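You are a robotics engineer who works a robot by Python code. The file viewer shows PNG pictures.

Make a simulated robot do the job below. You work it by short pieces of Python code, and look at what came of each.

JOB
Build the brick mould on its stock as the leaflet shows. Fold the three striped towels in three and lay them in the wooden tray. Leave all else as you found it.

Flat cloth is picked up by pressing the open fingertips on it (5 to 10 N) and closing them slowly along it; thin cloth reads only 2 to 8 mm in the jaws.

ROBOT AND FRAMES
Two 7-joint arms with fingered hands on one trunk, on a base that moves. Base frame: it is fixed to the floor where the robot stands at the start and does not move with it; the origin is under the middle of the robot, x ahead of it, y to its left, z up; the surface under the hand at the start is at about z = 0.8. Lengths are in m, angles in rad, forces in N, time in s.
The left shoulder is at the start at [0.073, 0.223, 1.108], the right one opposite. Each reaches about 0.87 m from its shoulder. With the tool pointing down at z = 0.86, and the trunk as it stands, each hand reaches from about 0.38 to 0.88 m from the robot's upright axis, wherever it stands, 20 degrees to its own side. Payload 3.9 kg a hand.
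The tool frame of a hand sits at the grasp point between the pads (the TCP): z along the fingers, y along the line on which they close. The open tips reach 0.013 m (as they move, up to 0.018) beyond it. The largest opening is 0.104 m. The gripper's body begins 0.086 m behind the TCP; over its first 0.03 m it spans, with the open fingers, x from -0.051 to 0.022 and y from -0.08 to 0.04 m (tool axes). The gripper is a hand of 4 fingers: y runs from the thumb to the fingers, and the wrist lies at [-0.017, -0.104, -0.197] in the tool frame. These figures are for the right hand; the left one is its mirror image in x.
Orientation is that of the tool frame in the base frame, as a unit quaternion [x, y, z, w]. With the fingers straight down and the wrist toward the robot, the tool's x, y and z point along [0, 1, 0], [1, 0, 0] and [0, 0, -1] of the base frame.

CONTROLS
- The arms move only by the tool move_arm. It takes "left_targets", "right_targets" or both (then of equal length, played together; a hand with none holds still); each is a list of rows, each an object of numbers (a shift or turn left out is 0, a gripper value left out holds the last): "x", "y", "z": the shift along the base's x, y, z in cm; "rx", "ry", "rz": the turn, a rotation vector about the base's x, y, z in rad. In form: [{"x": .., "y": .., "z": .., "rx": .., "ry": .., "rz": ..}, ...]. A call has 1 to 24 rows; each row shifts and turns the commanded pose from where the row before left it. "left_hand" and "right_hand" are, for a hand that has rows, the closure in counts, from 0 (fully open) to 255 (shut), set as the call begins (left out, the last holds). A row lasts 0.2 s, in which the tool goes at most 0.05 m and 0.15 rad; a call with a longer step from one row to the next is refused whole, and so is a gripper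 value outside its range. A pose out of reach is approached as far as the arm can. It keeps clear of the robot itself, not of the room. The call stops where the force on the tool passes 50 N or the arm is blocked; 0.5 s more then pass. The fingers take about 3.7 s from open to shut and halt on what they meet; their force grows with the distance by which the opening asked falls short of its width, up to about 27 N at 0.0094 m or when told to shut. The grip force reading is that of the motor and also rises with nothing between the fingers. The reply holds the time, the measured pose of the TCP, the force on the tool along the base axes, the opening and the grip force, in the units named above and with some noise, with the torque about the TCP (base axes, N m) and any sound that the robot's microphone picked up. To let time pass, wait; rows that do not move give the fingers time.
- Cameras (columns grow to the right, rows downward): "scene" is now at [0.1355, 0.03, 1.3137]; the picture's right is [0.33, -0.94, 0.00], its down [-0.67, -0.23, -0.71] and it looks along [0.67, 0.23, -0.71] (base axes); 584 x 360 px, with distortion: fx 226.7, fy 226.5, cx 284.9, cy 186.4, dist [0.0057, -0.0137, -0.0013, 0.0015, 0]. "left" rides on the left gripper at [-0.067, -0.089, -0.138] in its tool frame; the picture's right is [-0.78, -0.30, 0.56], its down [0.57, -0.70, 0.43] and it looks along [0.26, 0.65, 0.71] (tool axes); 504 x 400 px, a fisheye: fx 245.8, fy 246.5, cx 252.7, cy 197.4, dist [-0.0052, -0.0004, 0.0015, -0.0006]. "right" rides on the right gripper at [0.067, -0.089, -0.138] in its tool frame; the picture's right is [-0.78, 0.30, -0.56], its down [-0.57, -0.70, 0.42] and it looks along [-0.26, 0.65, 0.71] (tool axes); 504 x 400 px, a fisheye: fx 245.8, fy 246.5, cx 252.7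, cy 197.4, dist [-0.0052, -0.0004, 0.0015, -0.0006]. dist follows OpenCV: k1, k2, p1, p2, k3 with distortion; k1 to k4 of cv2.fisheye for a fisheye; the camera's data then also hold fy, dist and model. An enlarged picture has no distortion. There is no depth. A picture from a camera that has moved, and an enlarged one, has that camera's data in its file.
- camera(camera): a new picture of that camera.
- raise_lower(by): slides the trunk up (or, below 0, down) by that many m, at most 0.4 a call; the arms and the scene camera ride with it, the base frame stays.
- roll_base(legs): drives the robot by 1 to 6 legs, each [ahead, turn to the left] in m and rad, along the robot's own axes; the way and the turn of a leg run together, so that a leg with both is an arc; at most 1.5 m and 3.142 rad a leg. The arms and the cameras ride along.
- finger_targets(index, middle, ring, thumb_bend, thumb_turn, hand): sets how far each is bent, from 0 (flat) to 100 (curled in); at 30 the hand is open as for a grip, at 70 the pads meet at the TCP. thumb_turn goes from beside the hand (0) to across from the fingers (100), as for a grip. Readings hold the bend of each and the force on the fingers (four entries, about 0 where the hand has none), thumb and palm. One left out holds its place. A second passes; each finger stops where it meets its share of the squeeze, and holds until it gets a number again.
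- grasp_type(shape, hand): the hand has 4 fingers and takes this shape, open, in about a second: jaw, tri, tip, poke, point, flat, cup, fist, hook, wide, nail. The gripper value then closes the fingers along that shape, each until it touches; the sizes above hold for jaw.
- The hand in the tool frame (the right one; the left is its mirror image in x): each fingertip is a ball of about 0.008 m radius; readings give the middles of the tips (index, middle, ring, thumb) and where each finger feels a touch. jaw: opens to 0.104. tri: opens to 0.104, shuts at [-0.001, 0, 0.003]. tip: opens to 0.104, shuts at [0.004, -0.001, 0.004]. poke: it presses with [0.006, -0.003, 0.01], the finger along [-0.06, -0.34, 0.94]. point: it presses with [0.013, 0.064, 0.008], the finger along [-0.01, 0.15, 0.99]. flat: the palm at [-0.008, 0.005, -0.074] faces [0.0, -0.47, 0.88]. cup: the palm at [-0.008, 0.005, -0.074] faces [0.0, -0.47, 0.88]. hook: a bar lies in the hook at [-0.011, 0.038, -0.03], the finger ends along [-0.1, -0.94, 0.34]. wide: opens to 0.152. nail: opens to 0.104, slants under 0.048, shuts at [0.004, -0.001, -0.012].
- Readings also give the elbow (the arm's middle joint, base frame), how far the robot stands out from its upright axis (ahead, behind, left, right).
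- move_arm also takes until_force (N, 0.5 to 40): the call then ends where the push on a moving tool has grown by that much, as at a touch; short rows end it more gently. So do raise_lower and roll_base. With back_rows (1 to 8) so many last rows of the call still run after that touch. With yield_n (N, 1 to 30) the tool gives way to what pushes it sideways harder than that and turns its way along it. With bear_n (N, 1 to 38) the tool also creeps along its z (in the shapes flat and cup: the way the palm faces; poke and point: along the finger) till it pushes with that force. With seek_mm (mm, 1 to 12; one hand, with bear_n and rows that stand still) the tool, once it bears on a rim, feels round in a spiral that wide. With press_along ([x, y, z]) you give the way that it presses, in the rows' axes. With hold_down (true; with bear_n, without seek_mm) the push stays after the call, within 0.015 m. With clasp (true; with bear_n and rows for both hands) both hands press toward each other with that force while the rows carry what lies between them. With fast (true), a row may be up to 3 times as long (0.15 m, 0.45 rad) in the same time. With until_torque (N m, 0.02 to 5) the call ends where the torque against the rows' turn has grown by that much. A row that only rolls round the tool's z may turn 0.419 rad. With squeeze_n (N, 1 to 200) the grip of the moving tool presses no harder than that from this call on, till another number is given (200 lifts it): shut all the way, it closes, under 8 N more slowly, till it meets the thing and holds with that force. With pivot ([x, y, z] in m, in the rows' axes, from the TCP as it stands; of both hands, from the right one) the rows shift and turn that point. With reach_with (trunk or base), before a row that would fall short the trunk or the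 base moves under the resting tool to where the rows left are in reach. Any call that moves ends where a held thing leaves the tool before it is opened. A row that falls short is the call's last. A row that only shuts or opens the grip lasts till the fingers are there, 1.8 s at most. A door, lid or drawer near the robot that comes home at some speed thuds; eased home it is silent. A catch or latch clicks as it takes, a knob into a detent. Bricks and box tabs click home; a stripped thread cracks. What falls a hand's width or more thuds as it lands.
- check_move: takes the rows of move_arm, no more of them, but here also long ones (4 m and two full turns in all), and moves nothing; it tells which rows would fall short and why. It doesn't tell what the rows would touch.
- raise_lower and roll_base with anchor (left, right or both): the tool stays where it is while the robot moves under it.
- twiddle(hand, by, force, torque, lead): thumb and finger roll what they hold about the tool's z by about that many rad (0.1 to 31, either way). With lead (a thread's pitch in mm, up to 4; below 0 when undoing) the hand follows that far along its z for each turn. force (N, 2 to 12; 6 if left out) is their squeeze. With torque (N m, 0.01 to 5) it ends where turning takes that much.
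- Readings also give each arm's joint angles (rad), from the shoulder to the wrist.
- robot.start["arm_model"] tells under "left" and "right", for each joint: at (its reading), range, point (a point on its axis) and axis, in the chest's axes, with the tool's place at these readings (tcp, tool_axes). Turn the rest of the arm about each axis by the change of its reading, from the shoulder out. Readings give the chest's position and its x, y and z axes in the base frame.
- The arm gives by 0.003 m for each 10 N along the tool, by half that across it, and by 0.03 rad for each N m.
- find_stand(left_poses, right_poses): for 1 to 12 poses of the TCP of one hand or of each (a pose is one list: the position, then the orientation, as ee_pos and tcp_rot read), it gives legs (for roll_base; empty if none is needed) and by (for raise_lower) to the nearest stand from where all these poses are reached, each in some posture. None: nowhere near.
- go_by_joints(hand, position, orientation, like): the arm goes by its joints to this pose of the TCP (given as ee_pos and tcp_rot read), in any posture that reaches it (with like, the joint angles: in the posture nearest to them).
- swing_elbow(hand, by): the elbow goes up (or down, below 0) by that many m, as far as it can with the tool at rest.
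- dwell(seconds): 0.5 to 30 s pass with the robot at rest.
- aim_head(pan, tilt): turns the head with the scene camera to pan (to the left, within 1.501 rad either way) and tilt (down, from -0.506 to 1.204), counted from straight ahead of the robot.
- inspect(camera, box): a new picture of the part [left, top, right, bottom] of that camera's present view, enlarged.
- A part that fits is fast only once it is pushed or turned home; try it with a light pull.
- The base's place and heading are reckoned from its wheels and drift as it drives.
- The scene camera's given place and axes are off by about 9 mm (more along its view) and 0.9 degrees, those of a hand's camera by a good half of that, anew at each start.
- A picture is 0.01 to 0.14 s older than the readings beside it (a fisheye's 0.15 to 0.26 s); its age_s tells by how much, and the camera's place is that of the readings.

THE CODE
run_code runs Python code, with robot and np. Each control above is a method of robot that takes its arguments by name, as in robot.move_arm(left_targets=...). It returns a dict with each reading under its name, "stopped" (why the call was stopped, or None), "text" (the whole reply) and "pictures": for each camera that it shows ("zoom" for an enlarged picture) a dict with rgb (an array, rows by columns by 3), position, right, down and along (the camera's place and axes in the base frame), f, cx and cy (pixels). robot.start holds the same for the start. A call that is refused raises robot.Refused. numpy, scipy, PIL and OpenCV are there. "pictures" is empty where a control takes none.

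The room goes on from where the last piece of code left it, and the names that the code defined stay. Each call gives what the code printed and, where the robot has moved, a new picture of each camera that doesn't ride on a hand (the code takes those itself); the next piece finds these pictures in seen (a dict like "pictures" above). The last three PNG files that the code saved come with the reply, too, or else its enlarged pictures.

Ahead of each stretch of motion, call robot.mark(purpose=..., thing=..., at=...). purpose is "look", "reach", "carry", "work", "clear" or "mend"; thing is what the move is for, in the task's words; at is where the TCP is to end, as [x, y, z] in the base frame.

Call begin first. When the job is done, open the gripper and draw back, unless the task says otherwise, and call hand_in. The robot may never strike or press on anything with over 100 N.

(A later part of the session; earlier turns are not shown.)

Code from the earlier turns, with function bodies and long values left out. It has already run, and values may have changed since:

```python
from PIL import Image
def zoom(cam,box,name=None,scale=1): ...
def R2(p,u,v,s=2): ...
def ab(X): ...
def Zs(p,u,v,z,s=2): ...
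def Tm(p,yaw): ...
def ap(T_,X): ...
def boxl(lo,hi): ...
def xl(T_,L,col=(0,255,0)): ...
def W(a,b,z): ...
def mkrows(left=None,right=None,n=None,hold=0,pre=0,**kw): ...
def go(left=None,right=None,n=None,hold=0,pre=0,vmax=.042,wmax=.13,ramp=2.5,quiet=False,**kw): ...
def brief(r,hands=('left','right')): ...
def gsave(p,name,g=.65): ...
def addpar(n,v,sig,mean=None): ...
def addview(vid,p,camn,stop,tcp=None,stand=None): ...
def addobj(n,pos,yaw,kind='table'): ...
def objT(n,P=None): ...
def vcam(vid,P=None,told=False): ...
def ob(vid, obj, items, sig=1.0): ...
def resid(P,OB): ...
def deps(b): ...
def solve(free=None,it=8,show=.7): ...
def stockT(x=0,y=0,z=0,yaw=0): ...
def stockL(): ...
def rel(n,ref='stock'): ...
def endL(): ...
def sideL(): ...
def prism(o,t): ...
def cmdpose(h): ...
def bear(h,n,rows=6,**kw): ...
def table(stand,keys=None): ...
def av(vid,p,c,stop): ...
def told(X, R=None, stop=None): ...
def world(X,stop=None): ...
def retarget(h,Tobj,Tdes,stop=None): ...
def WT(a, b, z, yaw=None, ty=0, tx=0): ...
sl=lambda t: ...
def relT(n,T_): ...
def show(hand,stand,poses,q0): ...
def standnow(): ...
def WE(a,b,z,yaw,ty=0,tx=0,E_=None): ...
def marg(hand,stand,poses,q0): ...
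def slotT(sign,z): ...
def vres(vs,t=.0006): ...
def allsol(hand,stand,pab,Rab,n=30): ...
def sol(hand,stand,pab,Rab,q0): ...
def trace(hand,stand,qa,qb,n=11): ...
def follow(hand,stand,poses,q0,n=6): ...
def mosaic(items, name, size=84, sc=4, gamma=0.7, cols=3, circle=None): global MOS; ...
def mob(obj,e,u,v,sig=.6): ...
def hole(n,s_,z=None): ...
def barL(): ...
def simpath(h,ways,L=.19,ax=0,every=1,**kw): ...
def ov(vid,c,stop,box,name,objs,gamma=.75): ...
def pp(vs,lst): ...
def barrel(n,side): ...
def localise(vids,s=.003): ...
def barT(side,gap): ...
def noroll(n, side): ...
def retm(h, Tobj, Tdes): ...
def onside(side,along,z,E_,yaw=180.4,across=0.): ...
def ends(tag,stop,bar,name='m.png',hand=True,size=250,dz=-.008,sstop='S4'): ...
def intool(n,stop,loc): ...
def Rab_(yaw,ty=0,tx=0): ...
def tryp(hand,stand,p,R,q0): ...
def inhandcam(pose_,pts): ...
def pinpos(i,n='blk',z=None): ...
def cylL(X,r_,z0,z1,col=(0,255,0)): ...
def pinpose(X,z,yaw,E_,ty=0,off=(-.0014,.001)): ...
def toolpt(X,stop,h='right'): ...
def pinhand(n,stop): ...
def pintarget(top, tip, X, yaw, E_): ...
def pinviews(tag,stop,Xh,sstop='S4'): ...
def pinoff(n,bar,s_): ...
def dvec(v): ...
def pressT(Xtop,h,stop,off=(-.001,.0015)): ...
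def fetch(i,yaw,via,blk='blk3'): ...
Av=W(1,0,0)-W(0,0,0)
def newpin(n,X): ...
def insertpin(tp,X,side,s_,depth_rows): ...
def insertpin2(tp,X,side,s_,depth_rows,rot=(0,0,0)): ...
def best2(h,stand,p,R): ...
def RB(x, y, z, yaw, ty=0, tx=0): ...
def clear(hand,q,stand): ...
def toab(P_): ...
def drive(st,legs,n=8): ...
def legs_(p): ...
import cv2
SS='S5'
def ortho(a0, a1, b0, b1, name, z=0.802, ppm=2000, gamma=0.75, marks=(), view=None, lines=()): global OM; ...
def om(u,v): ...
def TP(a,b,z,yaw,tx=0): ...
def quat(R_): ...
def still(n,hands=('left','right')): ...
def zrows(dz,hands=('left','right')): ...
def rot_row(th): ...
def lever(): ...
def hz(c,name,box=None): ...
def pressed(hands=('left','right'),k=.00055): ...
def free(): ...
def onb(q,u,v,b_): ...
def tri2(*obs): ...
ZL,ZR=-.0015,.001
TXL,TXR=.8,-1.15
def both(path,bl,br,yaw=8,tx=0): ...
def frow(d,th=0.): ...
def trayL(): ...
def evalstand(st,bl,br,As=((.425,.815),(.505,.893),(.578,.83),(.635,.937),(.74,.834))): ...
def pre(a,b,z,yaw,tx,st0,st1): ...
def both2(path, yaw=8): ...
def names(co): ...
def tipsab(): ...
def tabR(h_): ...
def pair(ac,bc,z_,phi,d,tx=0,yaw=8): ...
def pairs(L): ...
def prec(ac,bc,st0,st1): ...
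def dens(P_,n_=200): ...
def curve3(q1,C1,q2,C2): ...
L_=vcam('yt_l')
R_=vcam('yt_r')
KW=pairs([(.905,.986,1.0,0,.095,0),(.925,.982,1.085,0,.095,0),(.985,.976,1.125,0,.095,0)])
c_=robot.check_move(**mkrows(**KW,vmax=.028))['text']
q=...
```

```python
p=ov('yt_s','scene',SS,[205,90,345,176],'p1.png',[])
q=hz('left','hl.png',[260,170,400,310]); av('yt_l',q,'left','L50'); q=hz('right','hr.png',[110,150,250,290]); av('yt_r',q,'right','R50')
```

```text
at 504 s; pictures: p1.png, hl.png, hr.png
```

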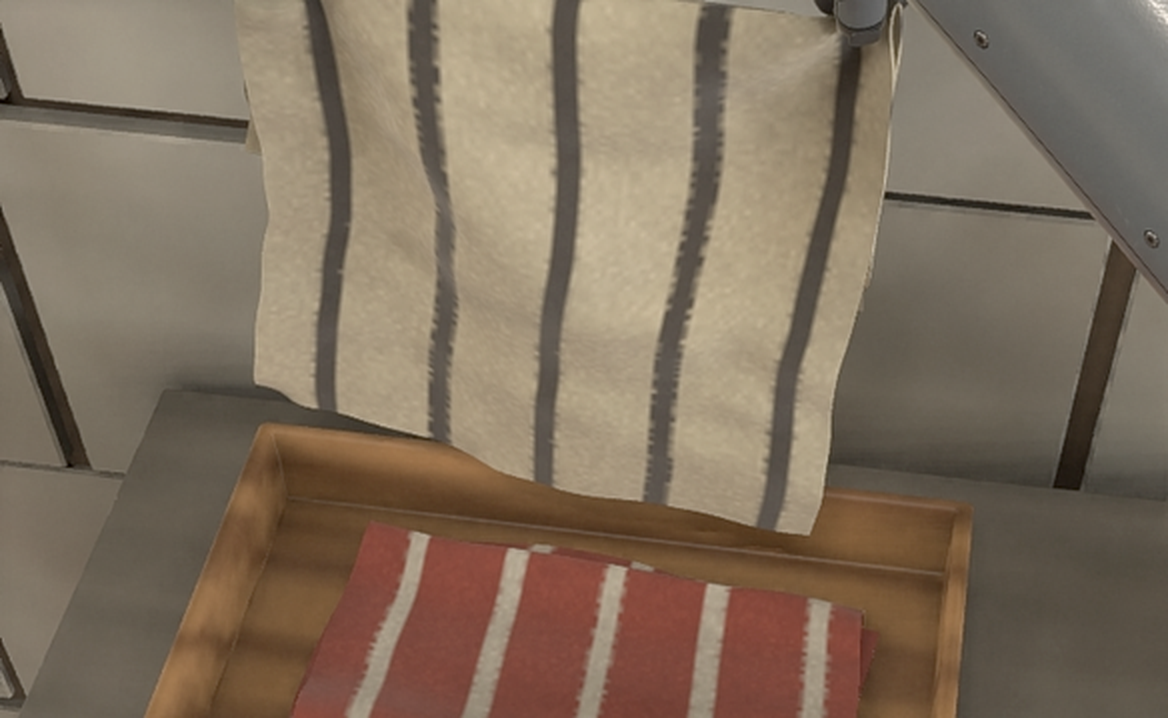

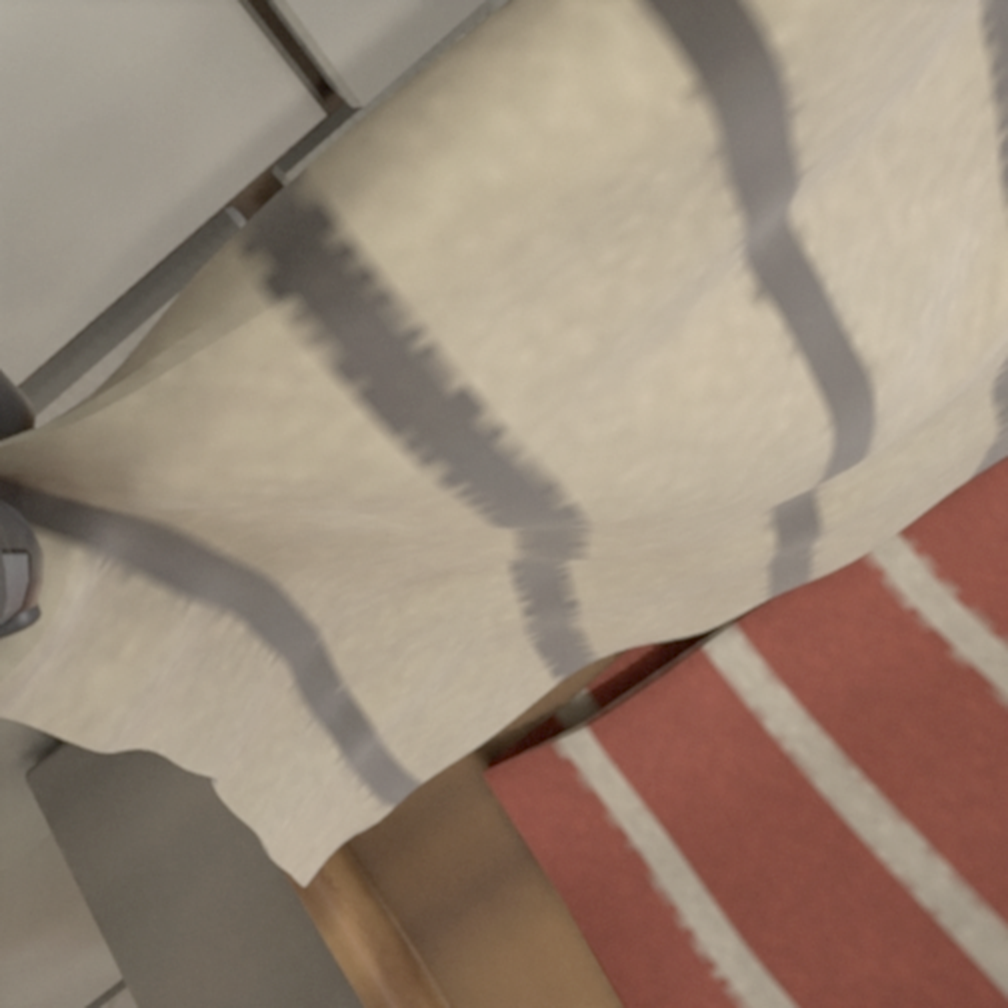

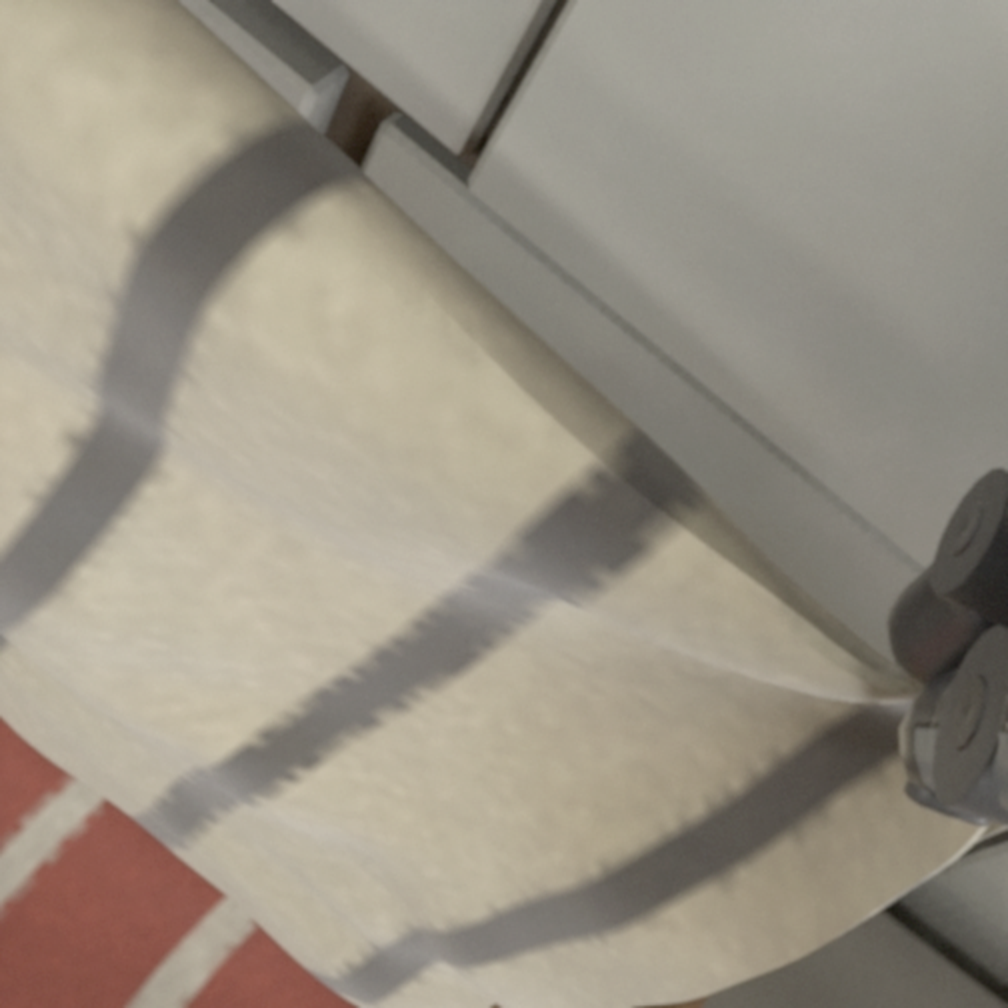

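```python
S_=vcam('yt_s'); L_=vcam('yt_l'); R_=vcam('yt_r')
for nm,a_,b_ in [('corner',(256,383),(304,886)),('s1',(326,410),(408,793)),('s2',(440,440),(577,670)),('s3',(542,485),(790,592))]: print(nm,tri2((S_,*a_),(L_,*b_)))
for nm,a_,b_ in [('s4',(656,505),(168,835)),('s5',(769,529),(352,993))]: print(nm,tri2((S_,*a_),(R_,*b_)))
print('red far L corner',tri2((S_,373,522),(L_,487,767)))
print('inner hem corners',[ab(R2(S_,u,v)[0]+R2(S_,u,v)[1]*((.99-ab(R2(S_,u,v)[0])[0])/(R2(S_,u,v)[1]@Av))).round(3) for u,v in((248,150),(868,288))])
ortho(.75,1.1,.72,1.22,'o.png',z=.815);
```

```text
corner (array([0.9735, 1.1186, 0.9253]), np.float64(0.0011))
s1 (array([0.9803, 1.0914, 0.9081]), np.float64(0.002))
s2 (array([0.9832, 1.0433, 0.8956]), np.float64(0.0013))
s3 (array([0.9719, 0.9957, 0.8877]), np.float64(0.0014))
s4 (array([0.9719, 0.945 , 0.8837]), np.float64(0.0017))
s5 (array([0.9671, 0.8933, 0.8837]), np.float64(0.0031))
red far L corner (array([0.9954, 1.0856, 0.8238]), np.float64(0.0018))
inner hem corners [array([0.99 , 1.108, 1.031]), array([0.99 , 0.866, 0.998])]
at 504 s; pictures: o.png
```

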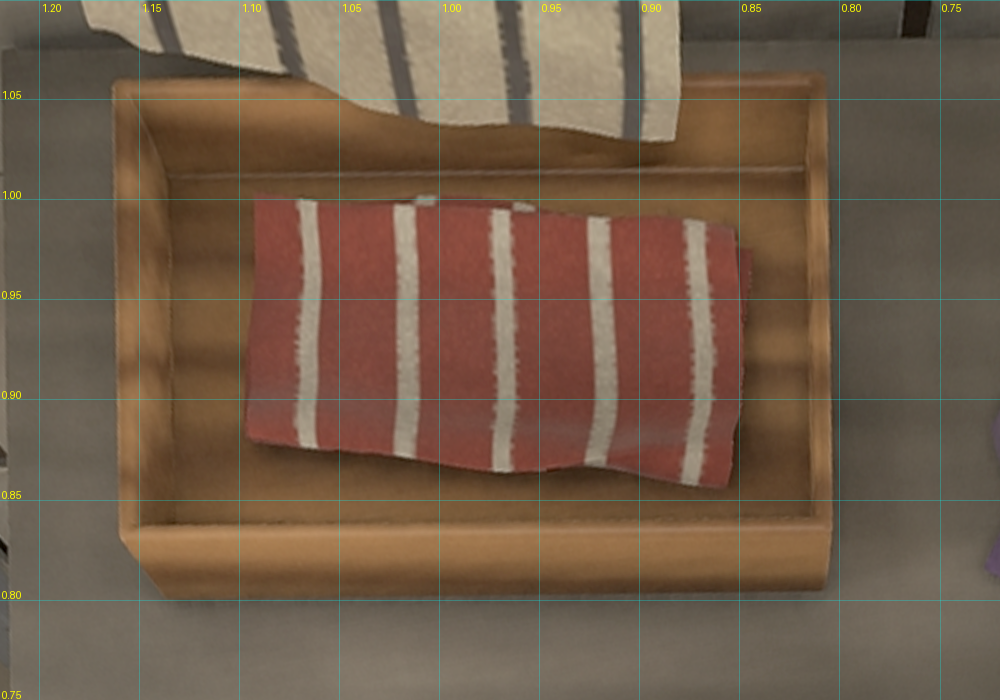

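```python
p=ov('yt_s2','scene',SS,[205,70,345,156],'p1.png',[])
S_=vcam('yt_s'); L_=vcam('yt_l')
s1S=[(314,0),(328,70),(339,150),(340,215),(332,280),(326,340),(326,410)]; s1L=[(0,490),(120,550),(220,585),(285,625),(325,690),(365,750),(408,793)]
s2S=[(422,0),(426,90),(433,170),(443,240),(445,310),(439,380),(440,440)]; s2L=[(280,225),(360,340),(450,440),(535,510),(550,550),(548,610),(577,670)]
s3S=[(567,0),(566,90),(568,170),(562,250),(552,330),(546,410),(542,485)]; s3L=[(690,0),(750,110),(770,230),(820,330),(852,410),(840,465),(797,515),(790,592)]
for a_,b_ in((s1L,s1S),(s2L,s2S),(s3L,s3S)):
    C_=curve3(L_,dens(a_,12),S_,b_); print([c[0] for c in C_], max(c[1] for c in C_))
```

```text
[[0.997, 1.075, 1.093], [0.984, 1.07, 1.101], [0.982, 1.068, 1.093], [0.983, 1.068, 1.08], [0.99, 1.071, 1.053], [0.986, 1.068, 1.046], [0.973, 1.062, 1.06], [0.965, 1.06, 1.062], [0.958, 1.059, 1.065], [0.943, 1.052, 1.094], [0.933, 1.049, 1.109], [0.927, 1.047, 1.116]] 0.0017
[[0.988, 1.026, 1.106], [0.979, 1.025, 1.11], [0.971, 1.024, 1.115], [0.963, 1.023, 1.119], [0.958, 1.022, 1.118], [0.957, 1.022, 1.109], [0.953, 1.022, 1.104], [0.948, 1.02, 1.103], [0.948, 1.021, 1.089], [0.968, 1.028, 1.011], [0.978, 1.036, 0.955], [0.975, 1.04, 0.928]] 0.0056
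[[0.97, 0.974, 1.121], [0.965, 0.975, 1.117], [0.964, 0.975, 1.108], [0.964, 0.976, 1.094], [0.965, 0.976, 1.078], [0.964, 0.976, 1.062], [0.961, 0.977, 1.05], [0.957, 0.978, 1.037], [0.956, 0.98, 1.018], [0.96, 0.984, 0.99], [0.966, 0.99, 0.952], [0.969, 0.995, 0.903]] 0.0009
at 504 s; pictures: p1.png
```

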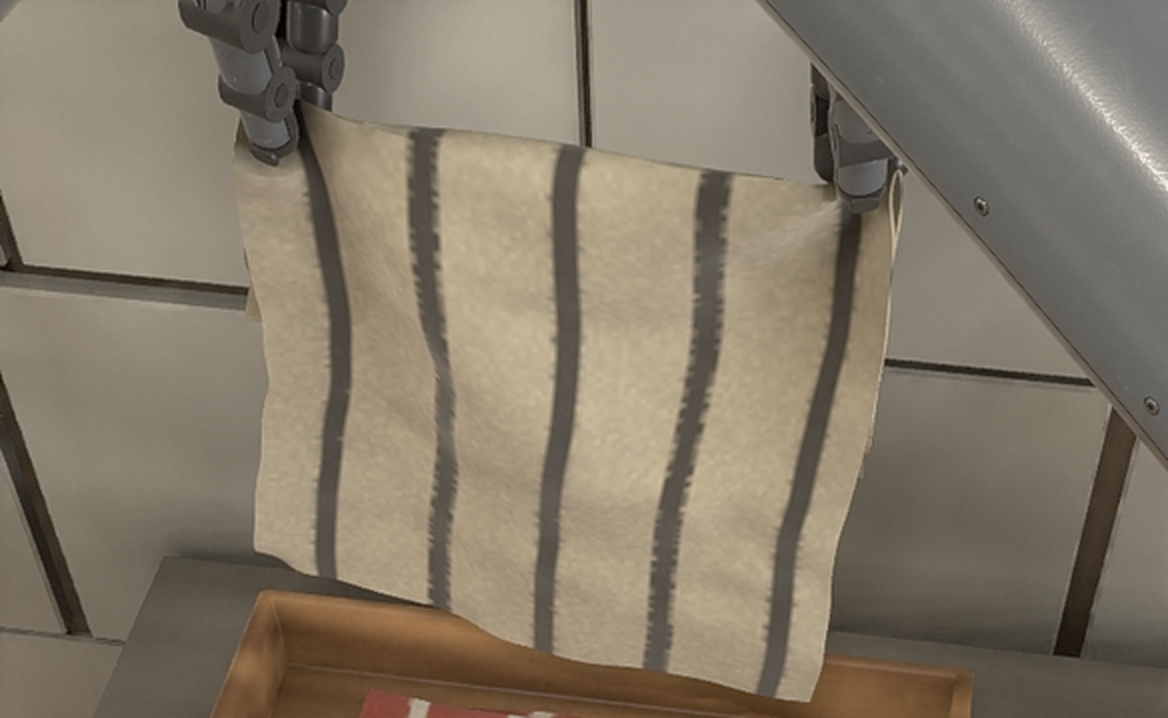

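```python
def enh(p_,name,lo=None,hi=None):
    g_=cv2.GaussianBlur(p_['rgb'].astype(np.float32),(0,0),.8); m_=cv2.GaussianBlur(g_,(0,0),14); o_=np.clip(128+(g_-m_)*3.5+(m_-m_.mean())*.6,0,255).astype(np.uint8)
    Image.fromarray(o_).resize((o_.shape[1]*2,o_.shape[0]*2),Image.LANCZOS).save(name)
p=zoom('scene',[222,100,300,148]); av('yt_s3',p,'scene',SS); enh(p,'p1.png')
q=zoom('left',[262,195,362,295]); av('yt_l3',q,'left','L50'); enh(q,'hl.png')
q=zoom('right',[100,130,200,230]); av('yt_r3',q,'right','R50'); enh(q,'hr.png')
```

```text
at 504 s; pictures: p1.png, hl.png, hr.png
```

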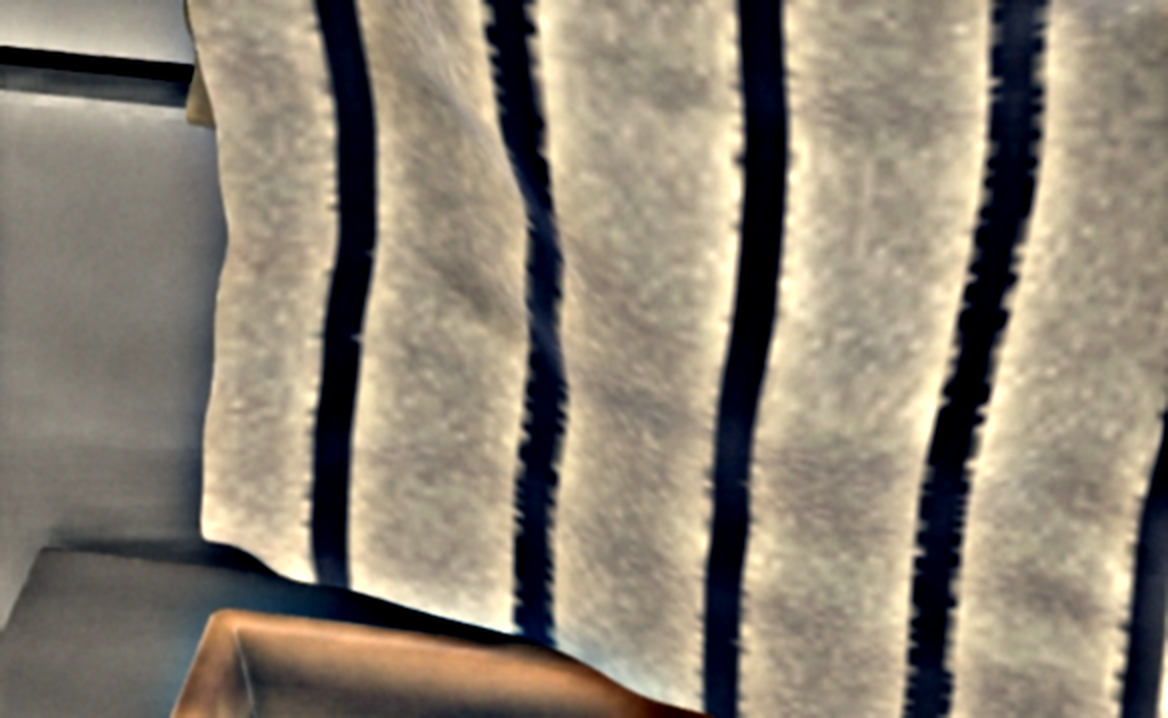

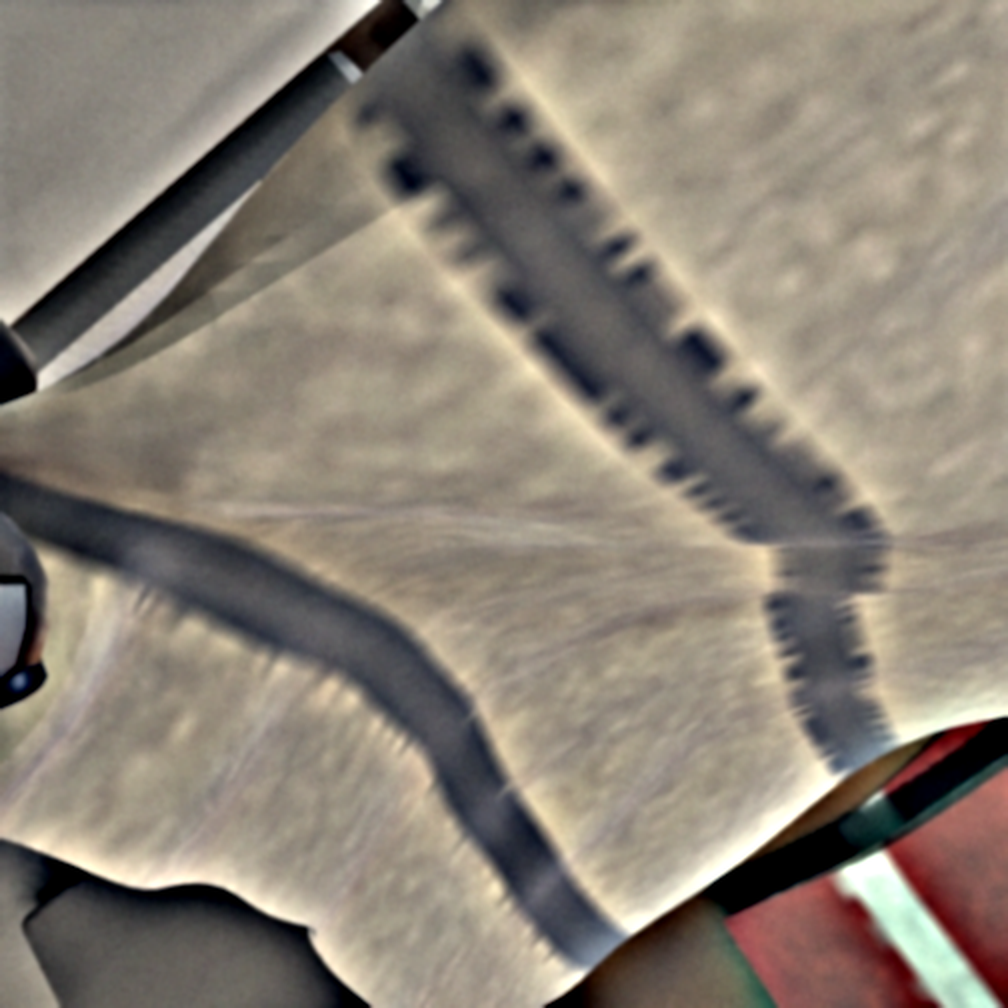

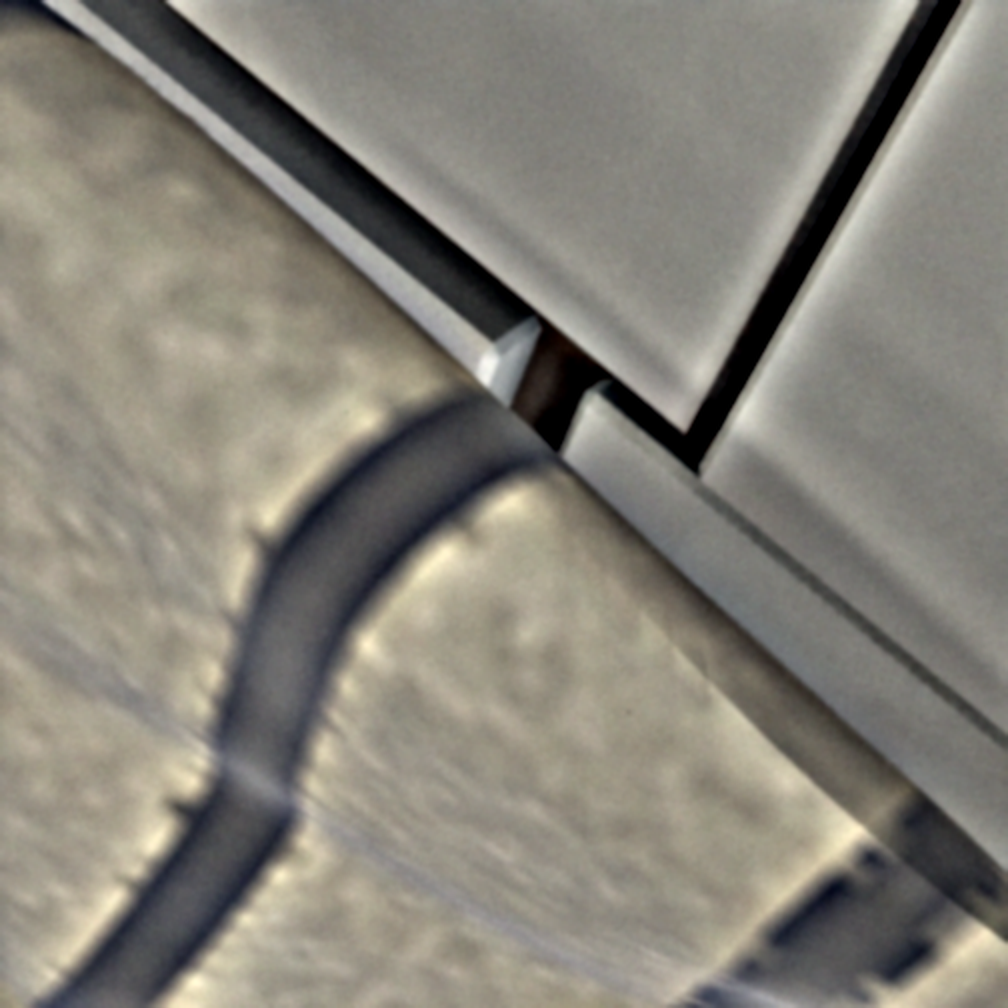

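```python
p=zoom('scene',[210,82,262,114]); av('yt_s4',p,'scene',SS); gsave(p,'p1.png',.7)
p=zoom('scene',[280,88,344,128]); av('yt_s5',p,'scene',SS); gsave(p,'p2.png',.7)
q=zoom('left',[215,185,315,285]); av('yt_l4',q,'left','L50'); gsave(q,'hl.png',.8)
```

```text
at 504 s; pictures: p1.png, p2.png, hl.png
```

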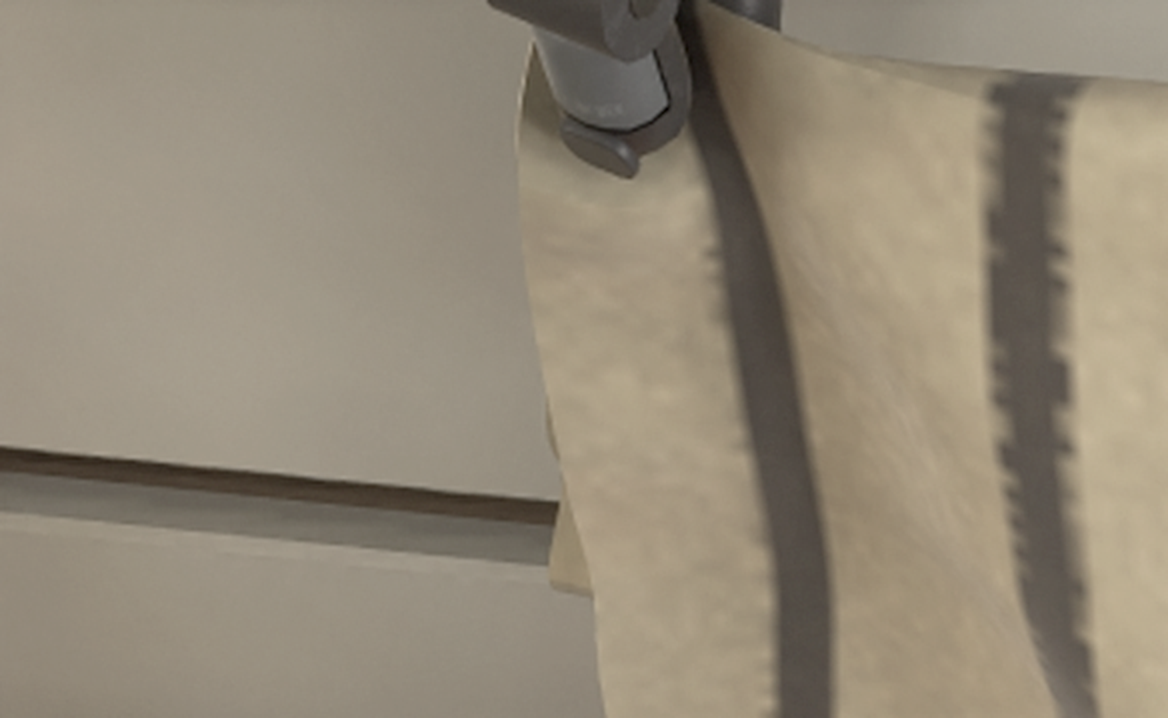

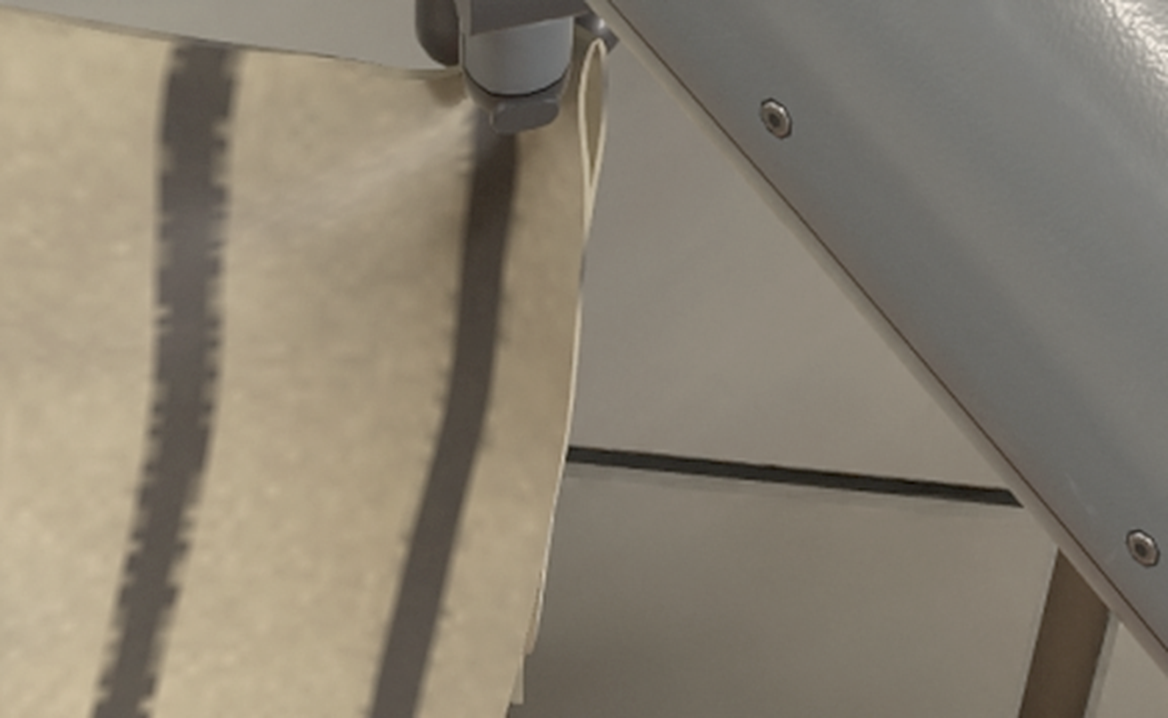

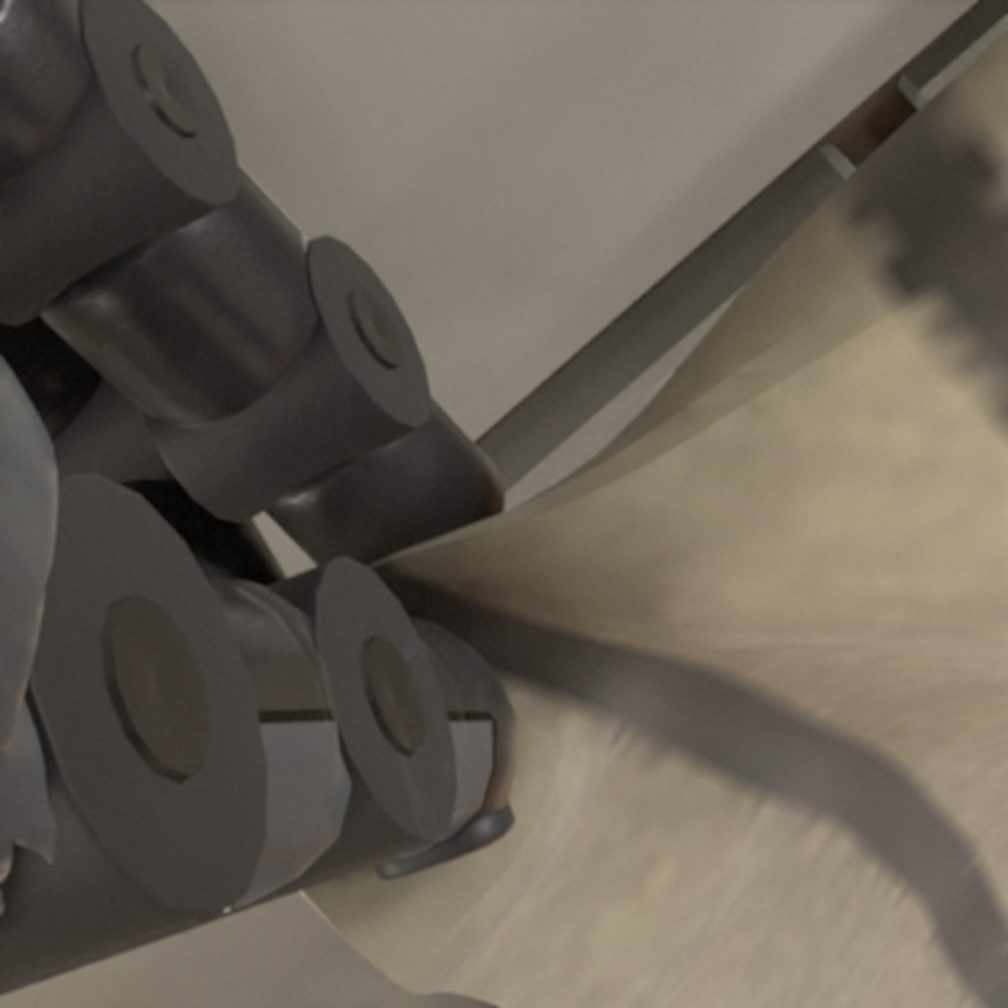

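```python
robot.mark(purpose='mend',thing='yellow striped towel, lay it afresh on the red one',at=[float(v) for v in WT(.872,.878,.96)])
pth=[(1.008,1.09),(1.010,1.069),(.978,1.053),(.925,1.008),(.874,.961)]
wl=[TP(a_-.002,1.066,z_-.02+ZL,-8,TXL) for a_,z_ in pth]; wr=[TP(a_,.878,z_+ZR,8,TXR) for a_,z_ in pth]
c_=robot.check_move(**mkrows(wl,wr,vmax=.014))['text']; print(c_[:60], len(mkrows(wl,wr,vmax=.014)['left_targets']))
if c_.startswith('every row'):
    r=go(left=wl,right=wr,vmax=.014)
    p=ov('yt_s','scene',SS,[205,110,345,196],'p1.png',[])
    q=hz('left','hl.png',[140,90,440,390]); av('yt_l',q,'left','L50'); q=hz('right','hr.png',[65,90,365,390]); av('yt_r',q,'right','R50')
```

```text
every row is in reach
left fingertips at the last pose, as n 21
t 508.6 stopped: None
  left pos [0.6169, 1.2495, 0.9391] F [0.4, 0.0, 0.1] M [0.01, 0.06, -0.01] open 0.0 grip 20.2 ff [0.0, 0.0, 0.1, 0.0, 0.0, 0.1]
  right pos [0.6629, 1.0661, 0.9617] F [0.1, 0.2, -0.1] M [-0.01, 0.01, -0.01] open 0.0 grip 19.7 ff [0.1, 0.1, 0.0, 0.0, 0.0, 0.1]
at 509 s; pictures: scene, p1.png, hl.png, hr.png
```

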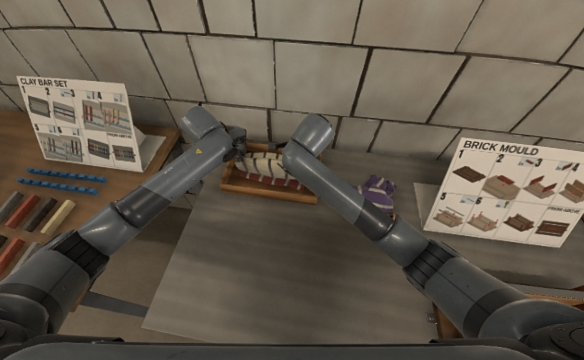

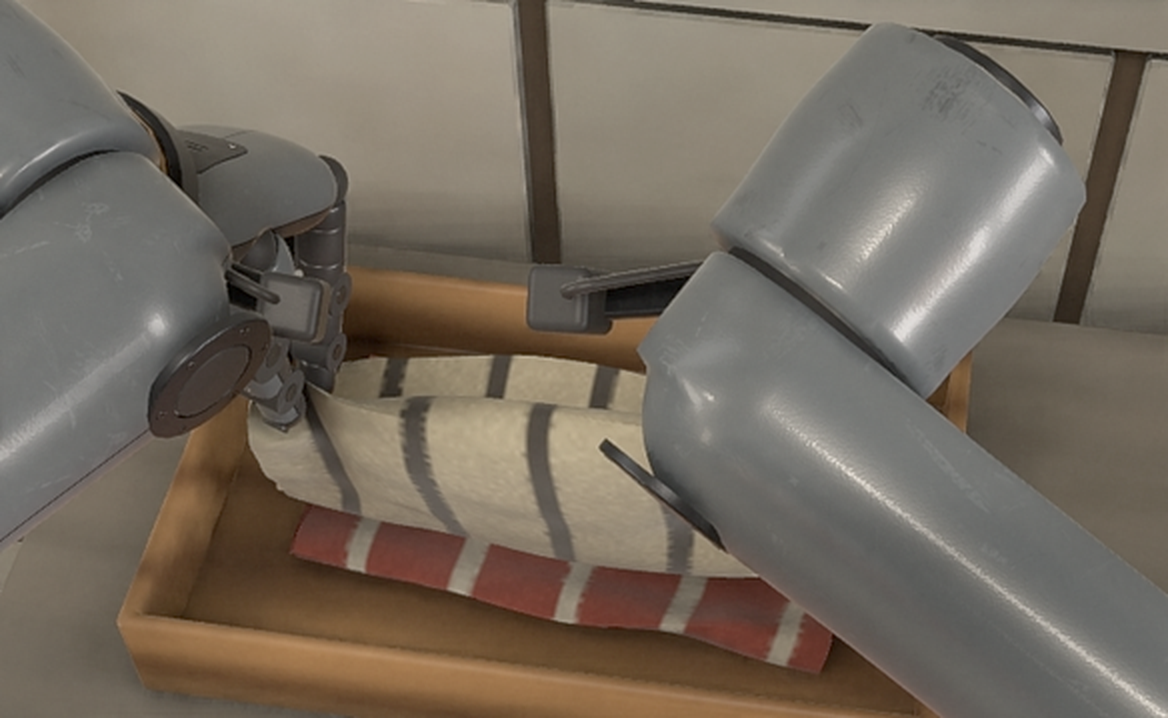

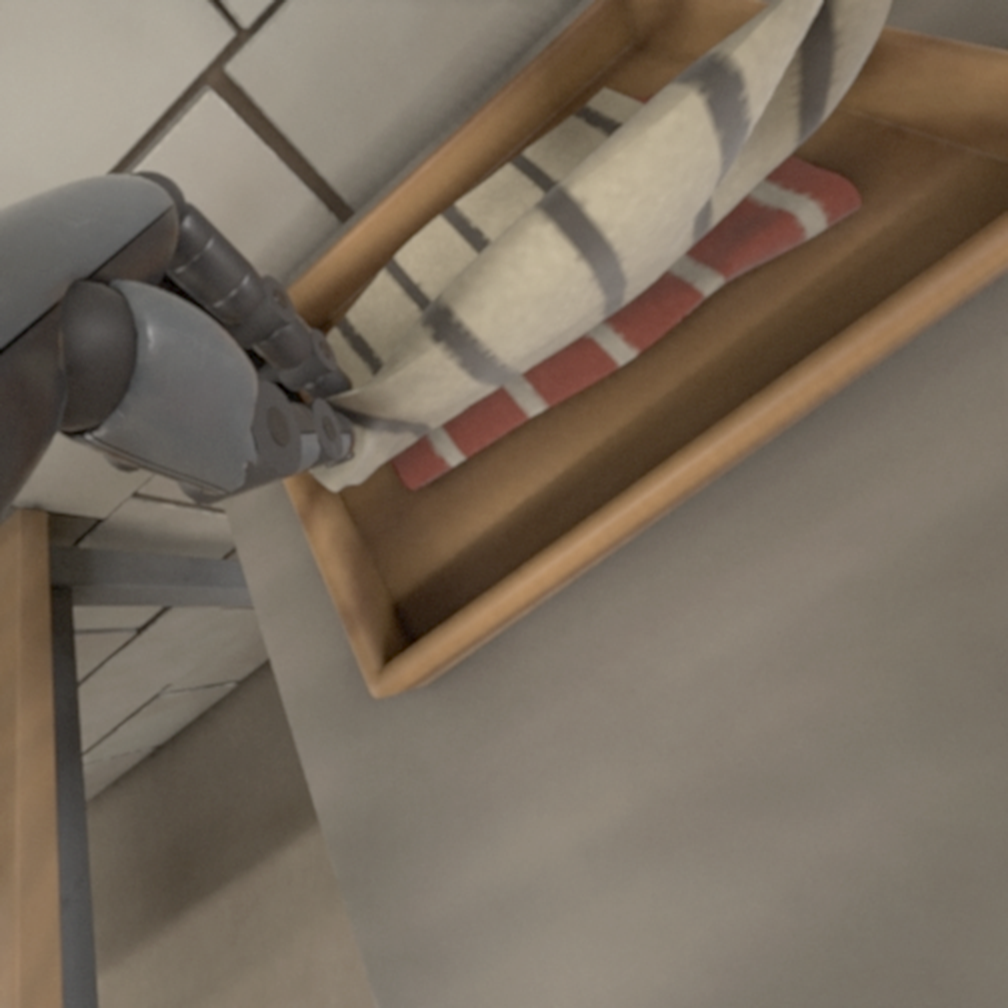

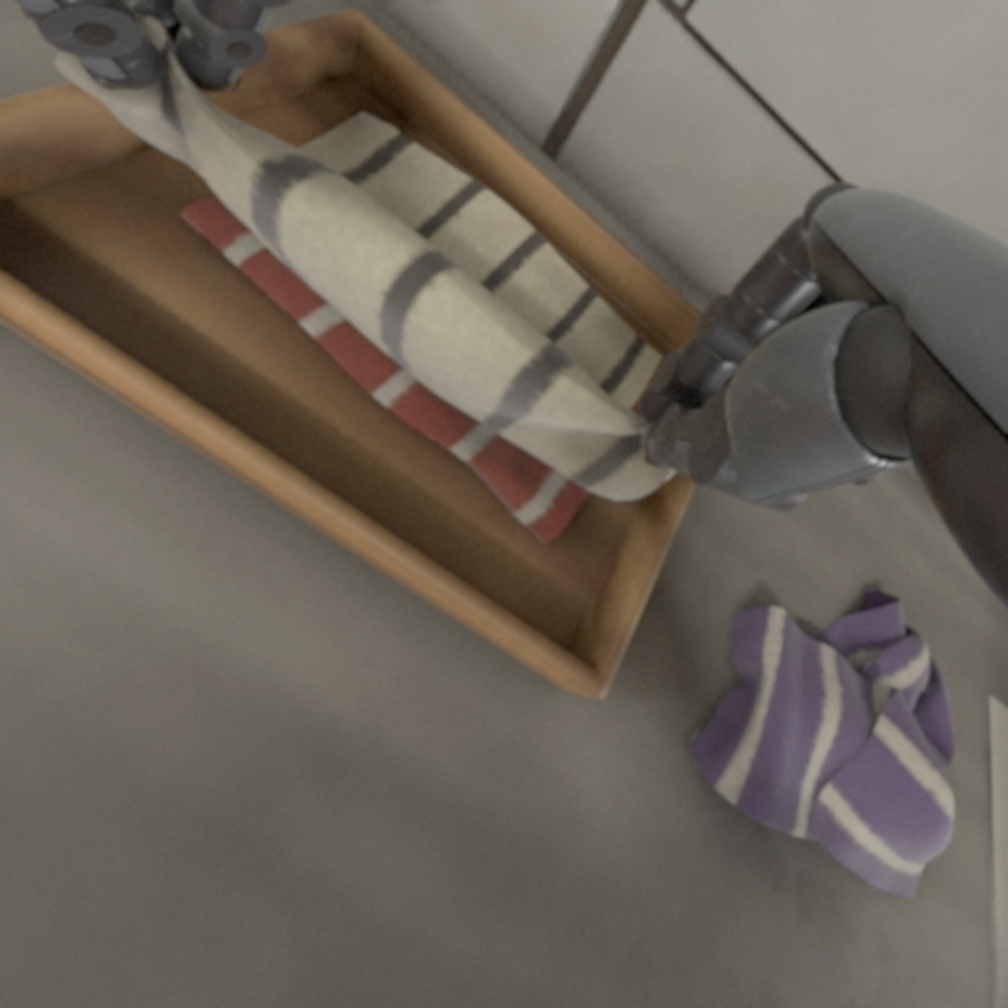

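```python
S_=vcam('yt_s'); L_=vcam('yt_l'); R_=vcam('yt_r')
for nm,a_,b_ in [('hem s1',(397,358),(398,138)),('hem s2',(500,355),(477,184)),('hem s3',(607,366),(540,236))]: print(nm,tri2((S_,*a_),(R_,*b_)))
for nm,a_,b_ in [('hem s3',(448,210),(540,236)),('hem s4',(517,158),(593,292)),('hem s5',(582,110),(640,340))]: print(nm,tri2((L_,*a_),(R_,*b_)))
print('foot (scene silhouette on z .83)',[ab(Zs(S_,u,v,.83)).round(3) for u,v in((352,512),(455,535),(565,562),(680,573))])
q=zoom('right',[262,255,372,365]); av('pu_r7',q,'right','R50'); gsave(q,'p2.png',.6)
p=ov('pu_s7','scene',SS,[335,165,415,222],'p1.png',[])
```

```text
hem s1 (array([0.9844, 1.0712, 0.8349]), np.float64(0.001))
hem s2 (array([1.0111, 1.0293, 0.817 ]), np.float64(0.0008))
hem s3 (array([0.9944, 0.973 , 0.8382]), np.float64(0.0008))
hem s3 (array([0.9948, 0.9721, 0.8351]), np.float64(0.0021))
hem s4 (array([0.9891, 0.923 , 0.8345]), np.float64(0.0017))
hem s5 (array([0.9884, 0.8776, 0.8289]), np.float64(0.0017))
foot (scene silhouette on z .83) [array([0.896, 1.07 , 0.83 ]), array([0.892, 1.022, 0.83 ]), array([0.885, 0.972, 0.83 ]), array([0.888, 0.922, 0.83 ])]
at 509 s; pictures: p2.png, p1.png
```

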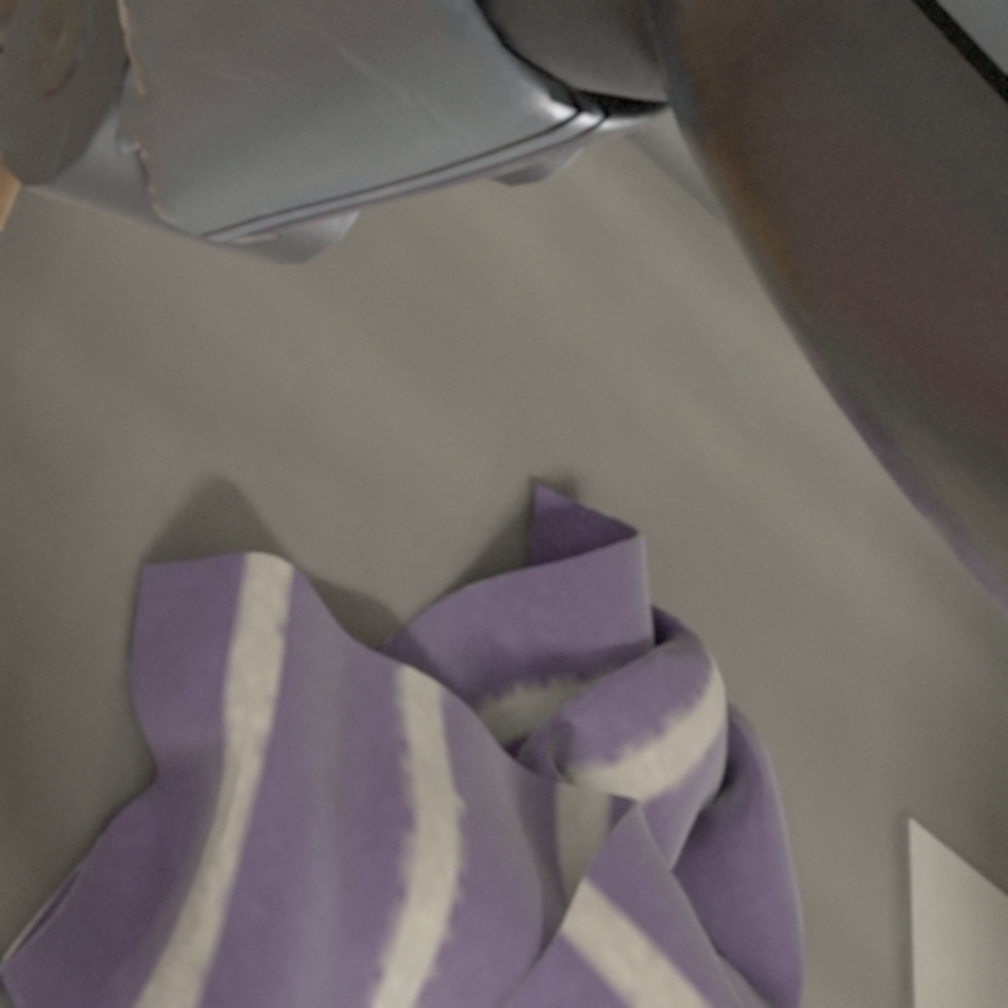

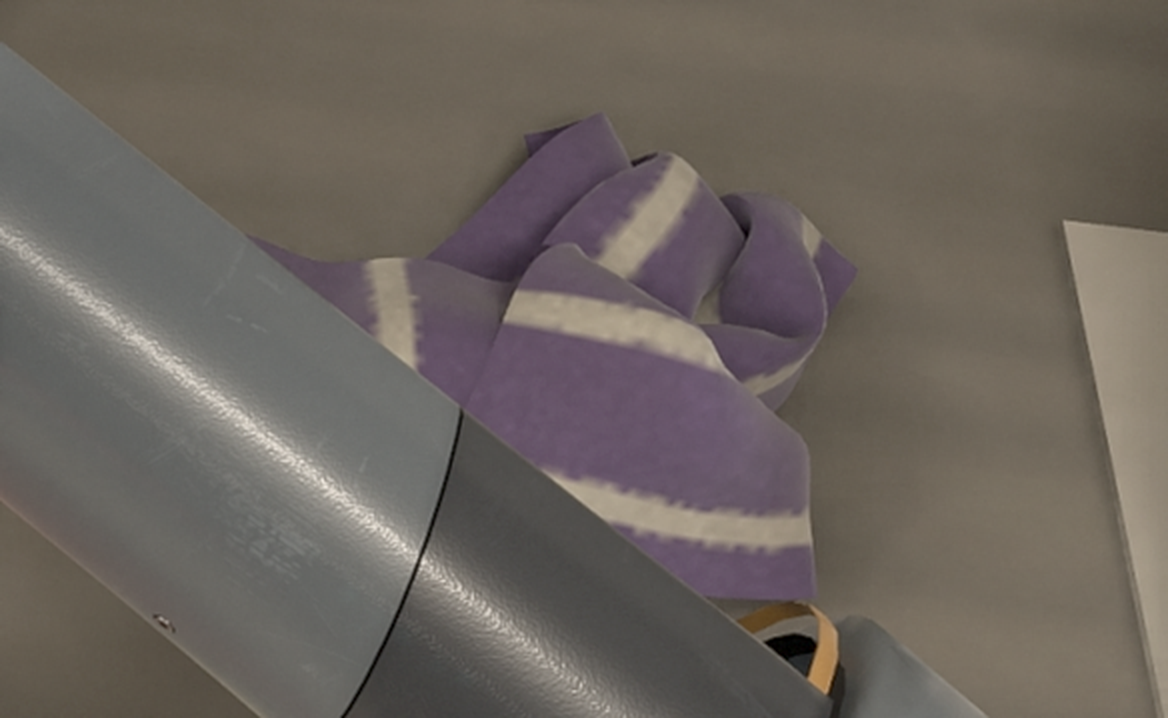

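```python
robot.mark(purpose='mend',thing='yellow striped towel, second fold in the tray',at=[float(v) for v in WT(.982,.878,.853)])
wl=[TP(a_,1.066,z_+ZL,-8,TXL) for a_,z_ in[(.900,.933),(.938,.898),(.971,.854)]]; wr=[TP(a_,.878,z_+ZR,8,TXR) for a_,z_ in[(.905,.949),(.946,.908),(.982,.853)]]
r=go(left=wl,right=wr,vmax=.018)
ortho(.75,1.1,.72,1.22,'o.png',z=.83)
q=hz('left','hl.png',[120,110,400,390]); av('yt_l',q,'left','L50'); q=hz('right','hr.png',[105,110,385,390]); av('yt_r',q,'right','R50')
```

```text
t 511.5 stopped: None
  left pos [0.714, 1.2715, 0.8524] F [0.0, 0.1, 0.0] M [-0.01, 0.0, -0.01] open 0.0 grip 19.9 ff [0.0, 0.1, 0.0, 0.0, 0.0, 0.0]
  right pos [0.7671, 1.0908, 0.8541] F [-0.1, 0.3, 0.3] M [-0.05, 0.01, -0.02] open 0.0 grip 20.2 ff [0.1, 0.1, 0.1, 0.1, 0.0, 0.1]
at 511 s; pictures: scene, o.png, hl.png, hr.png
```

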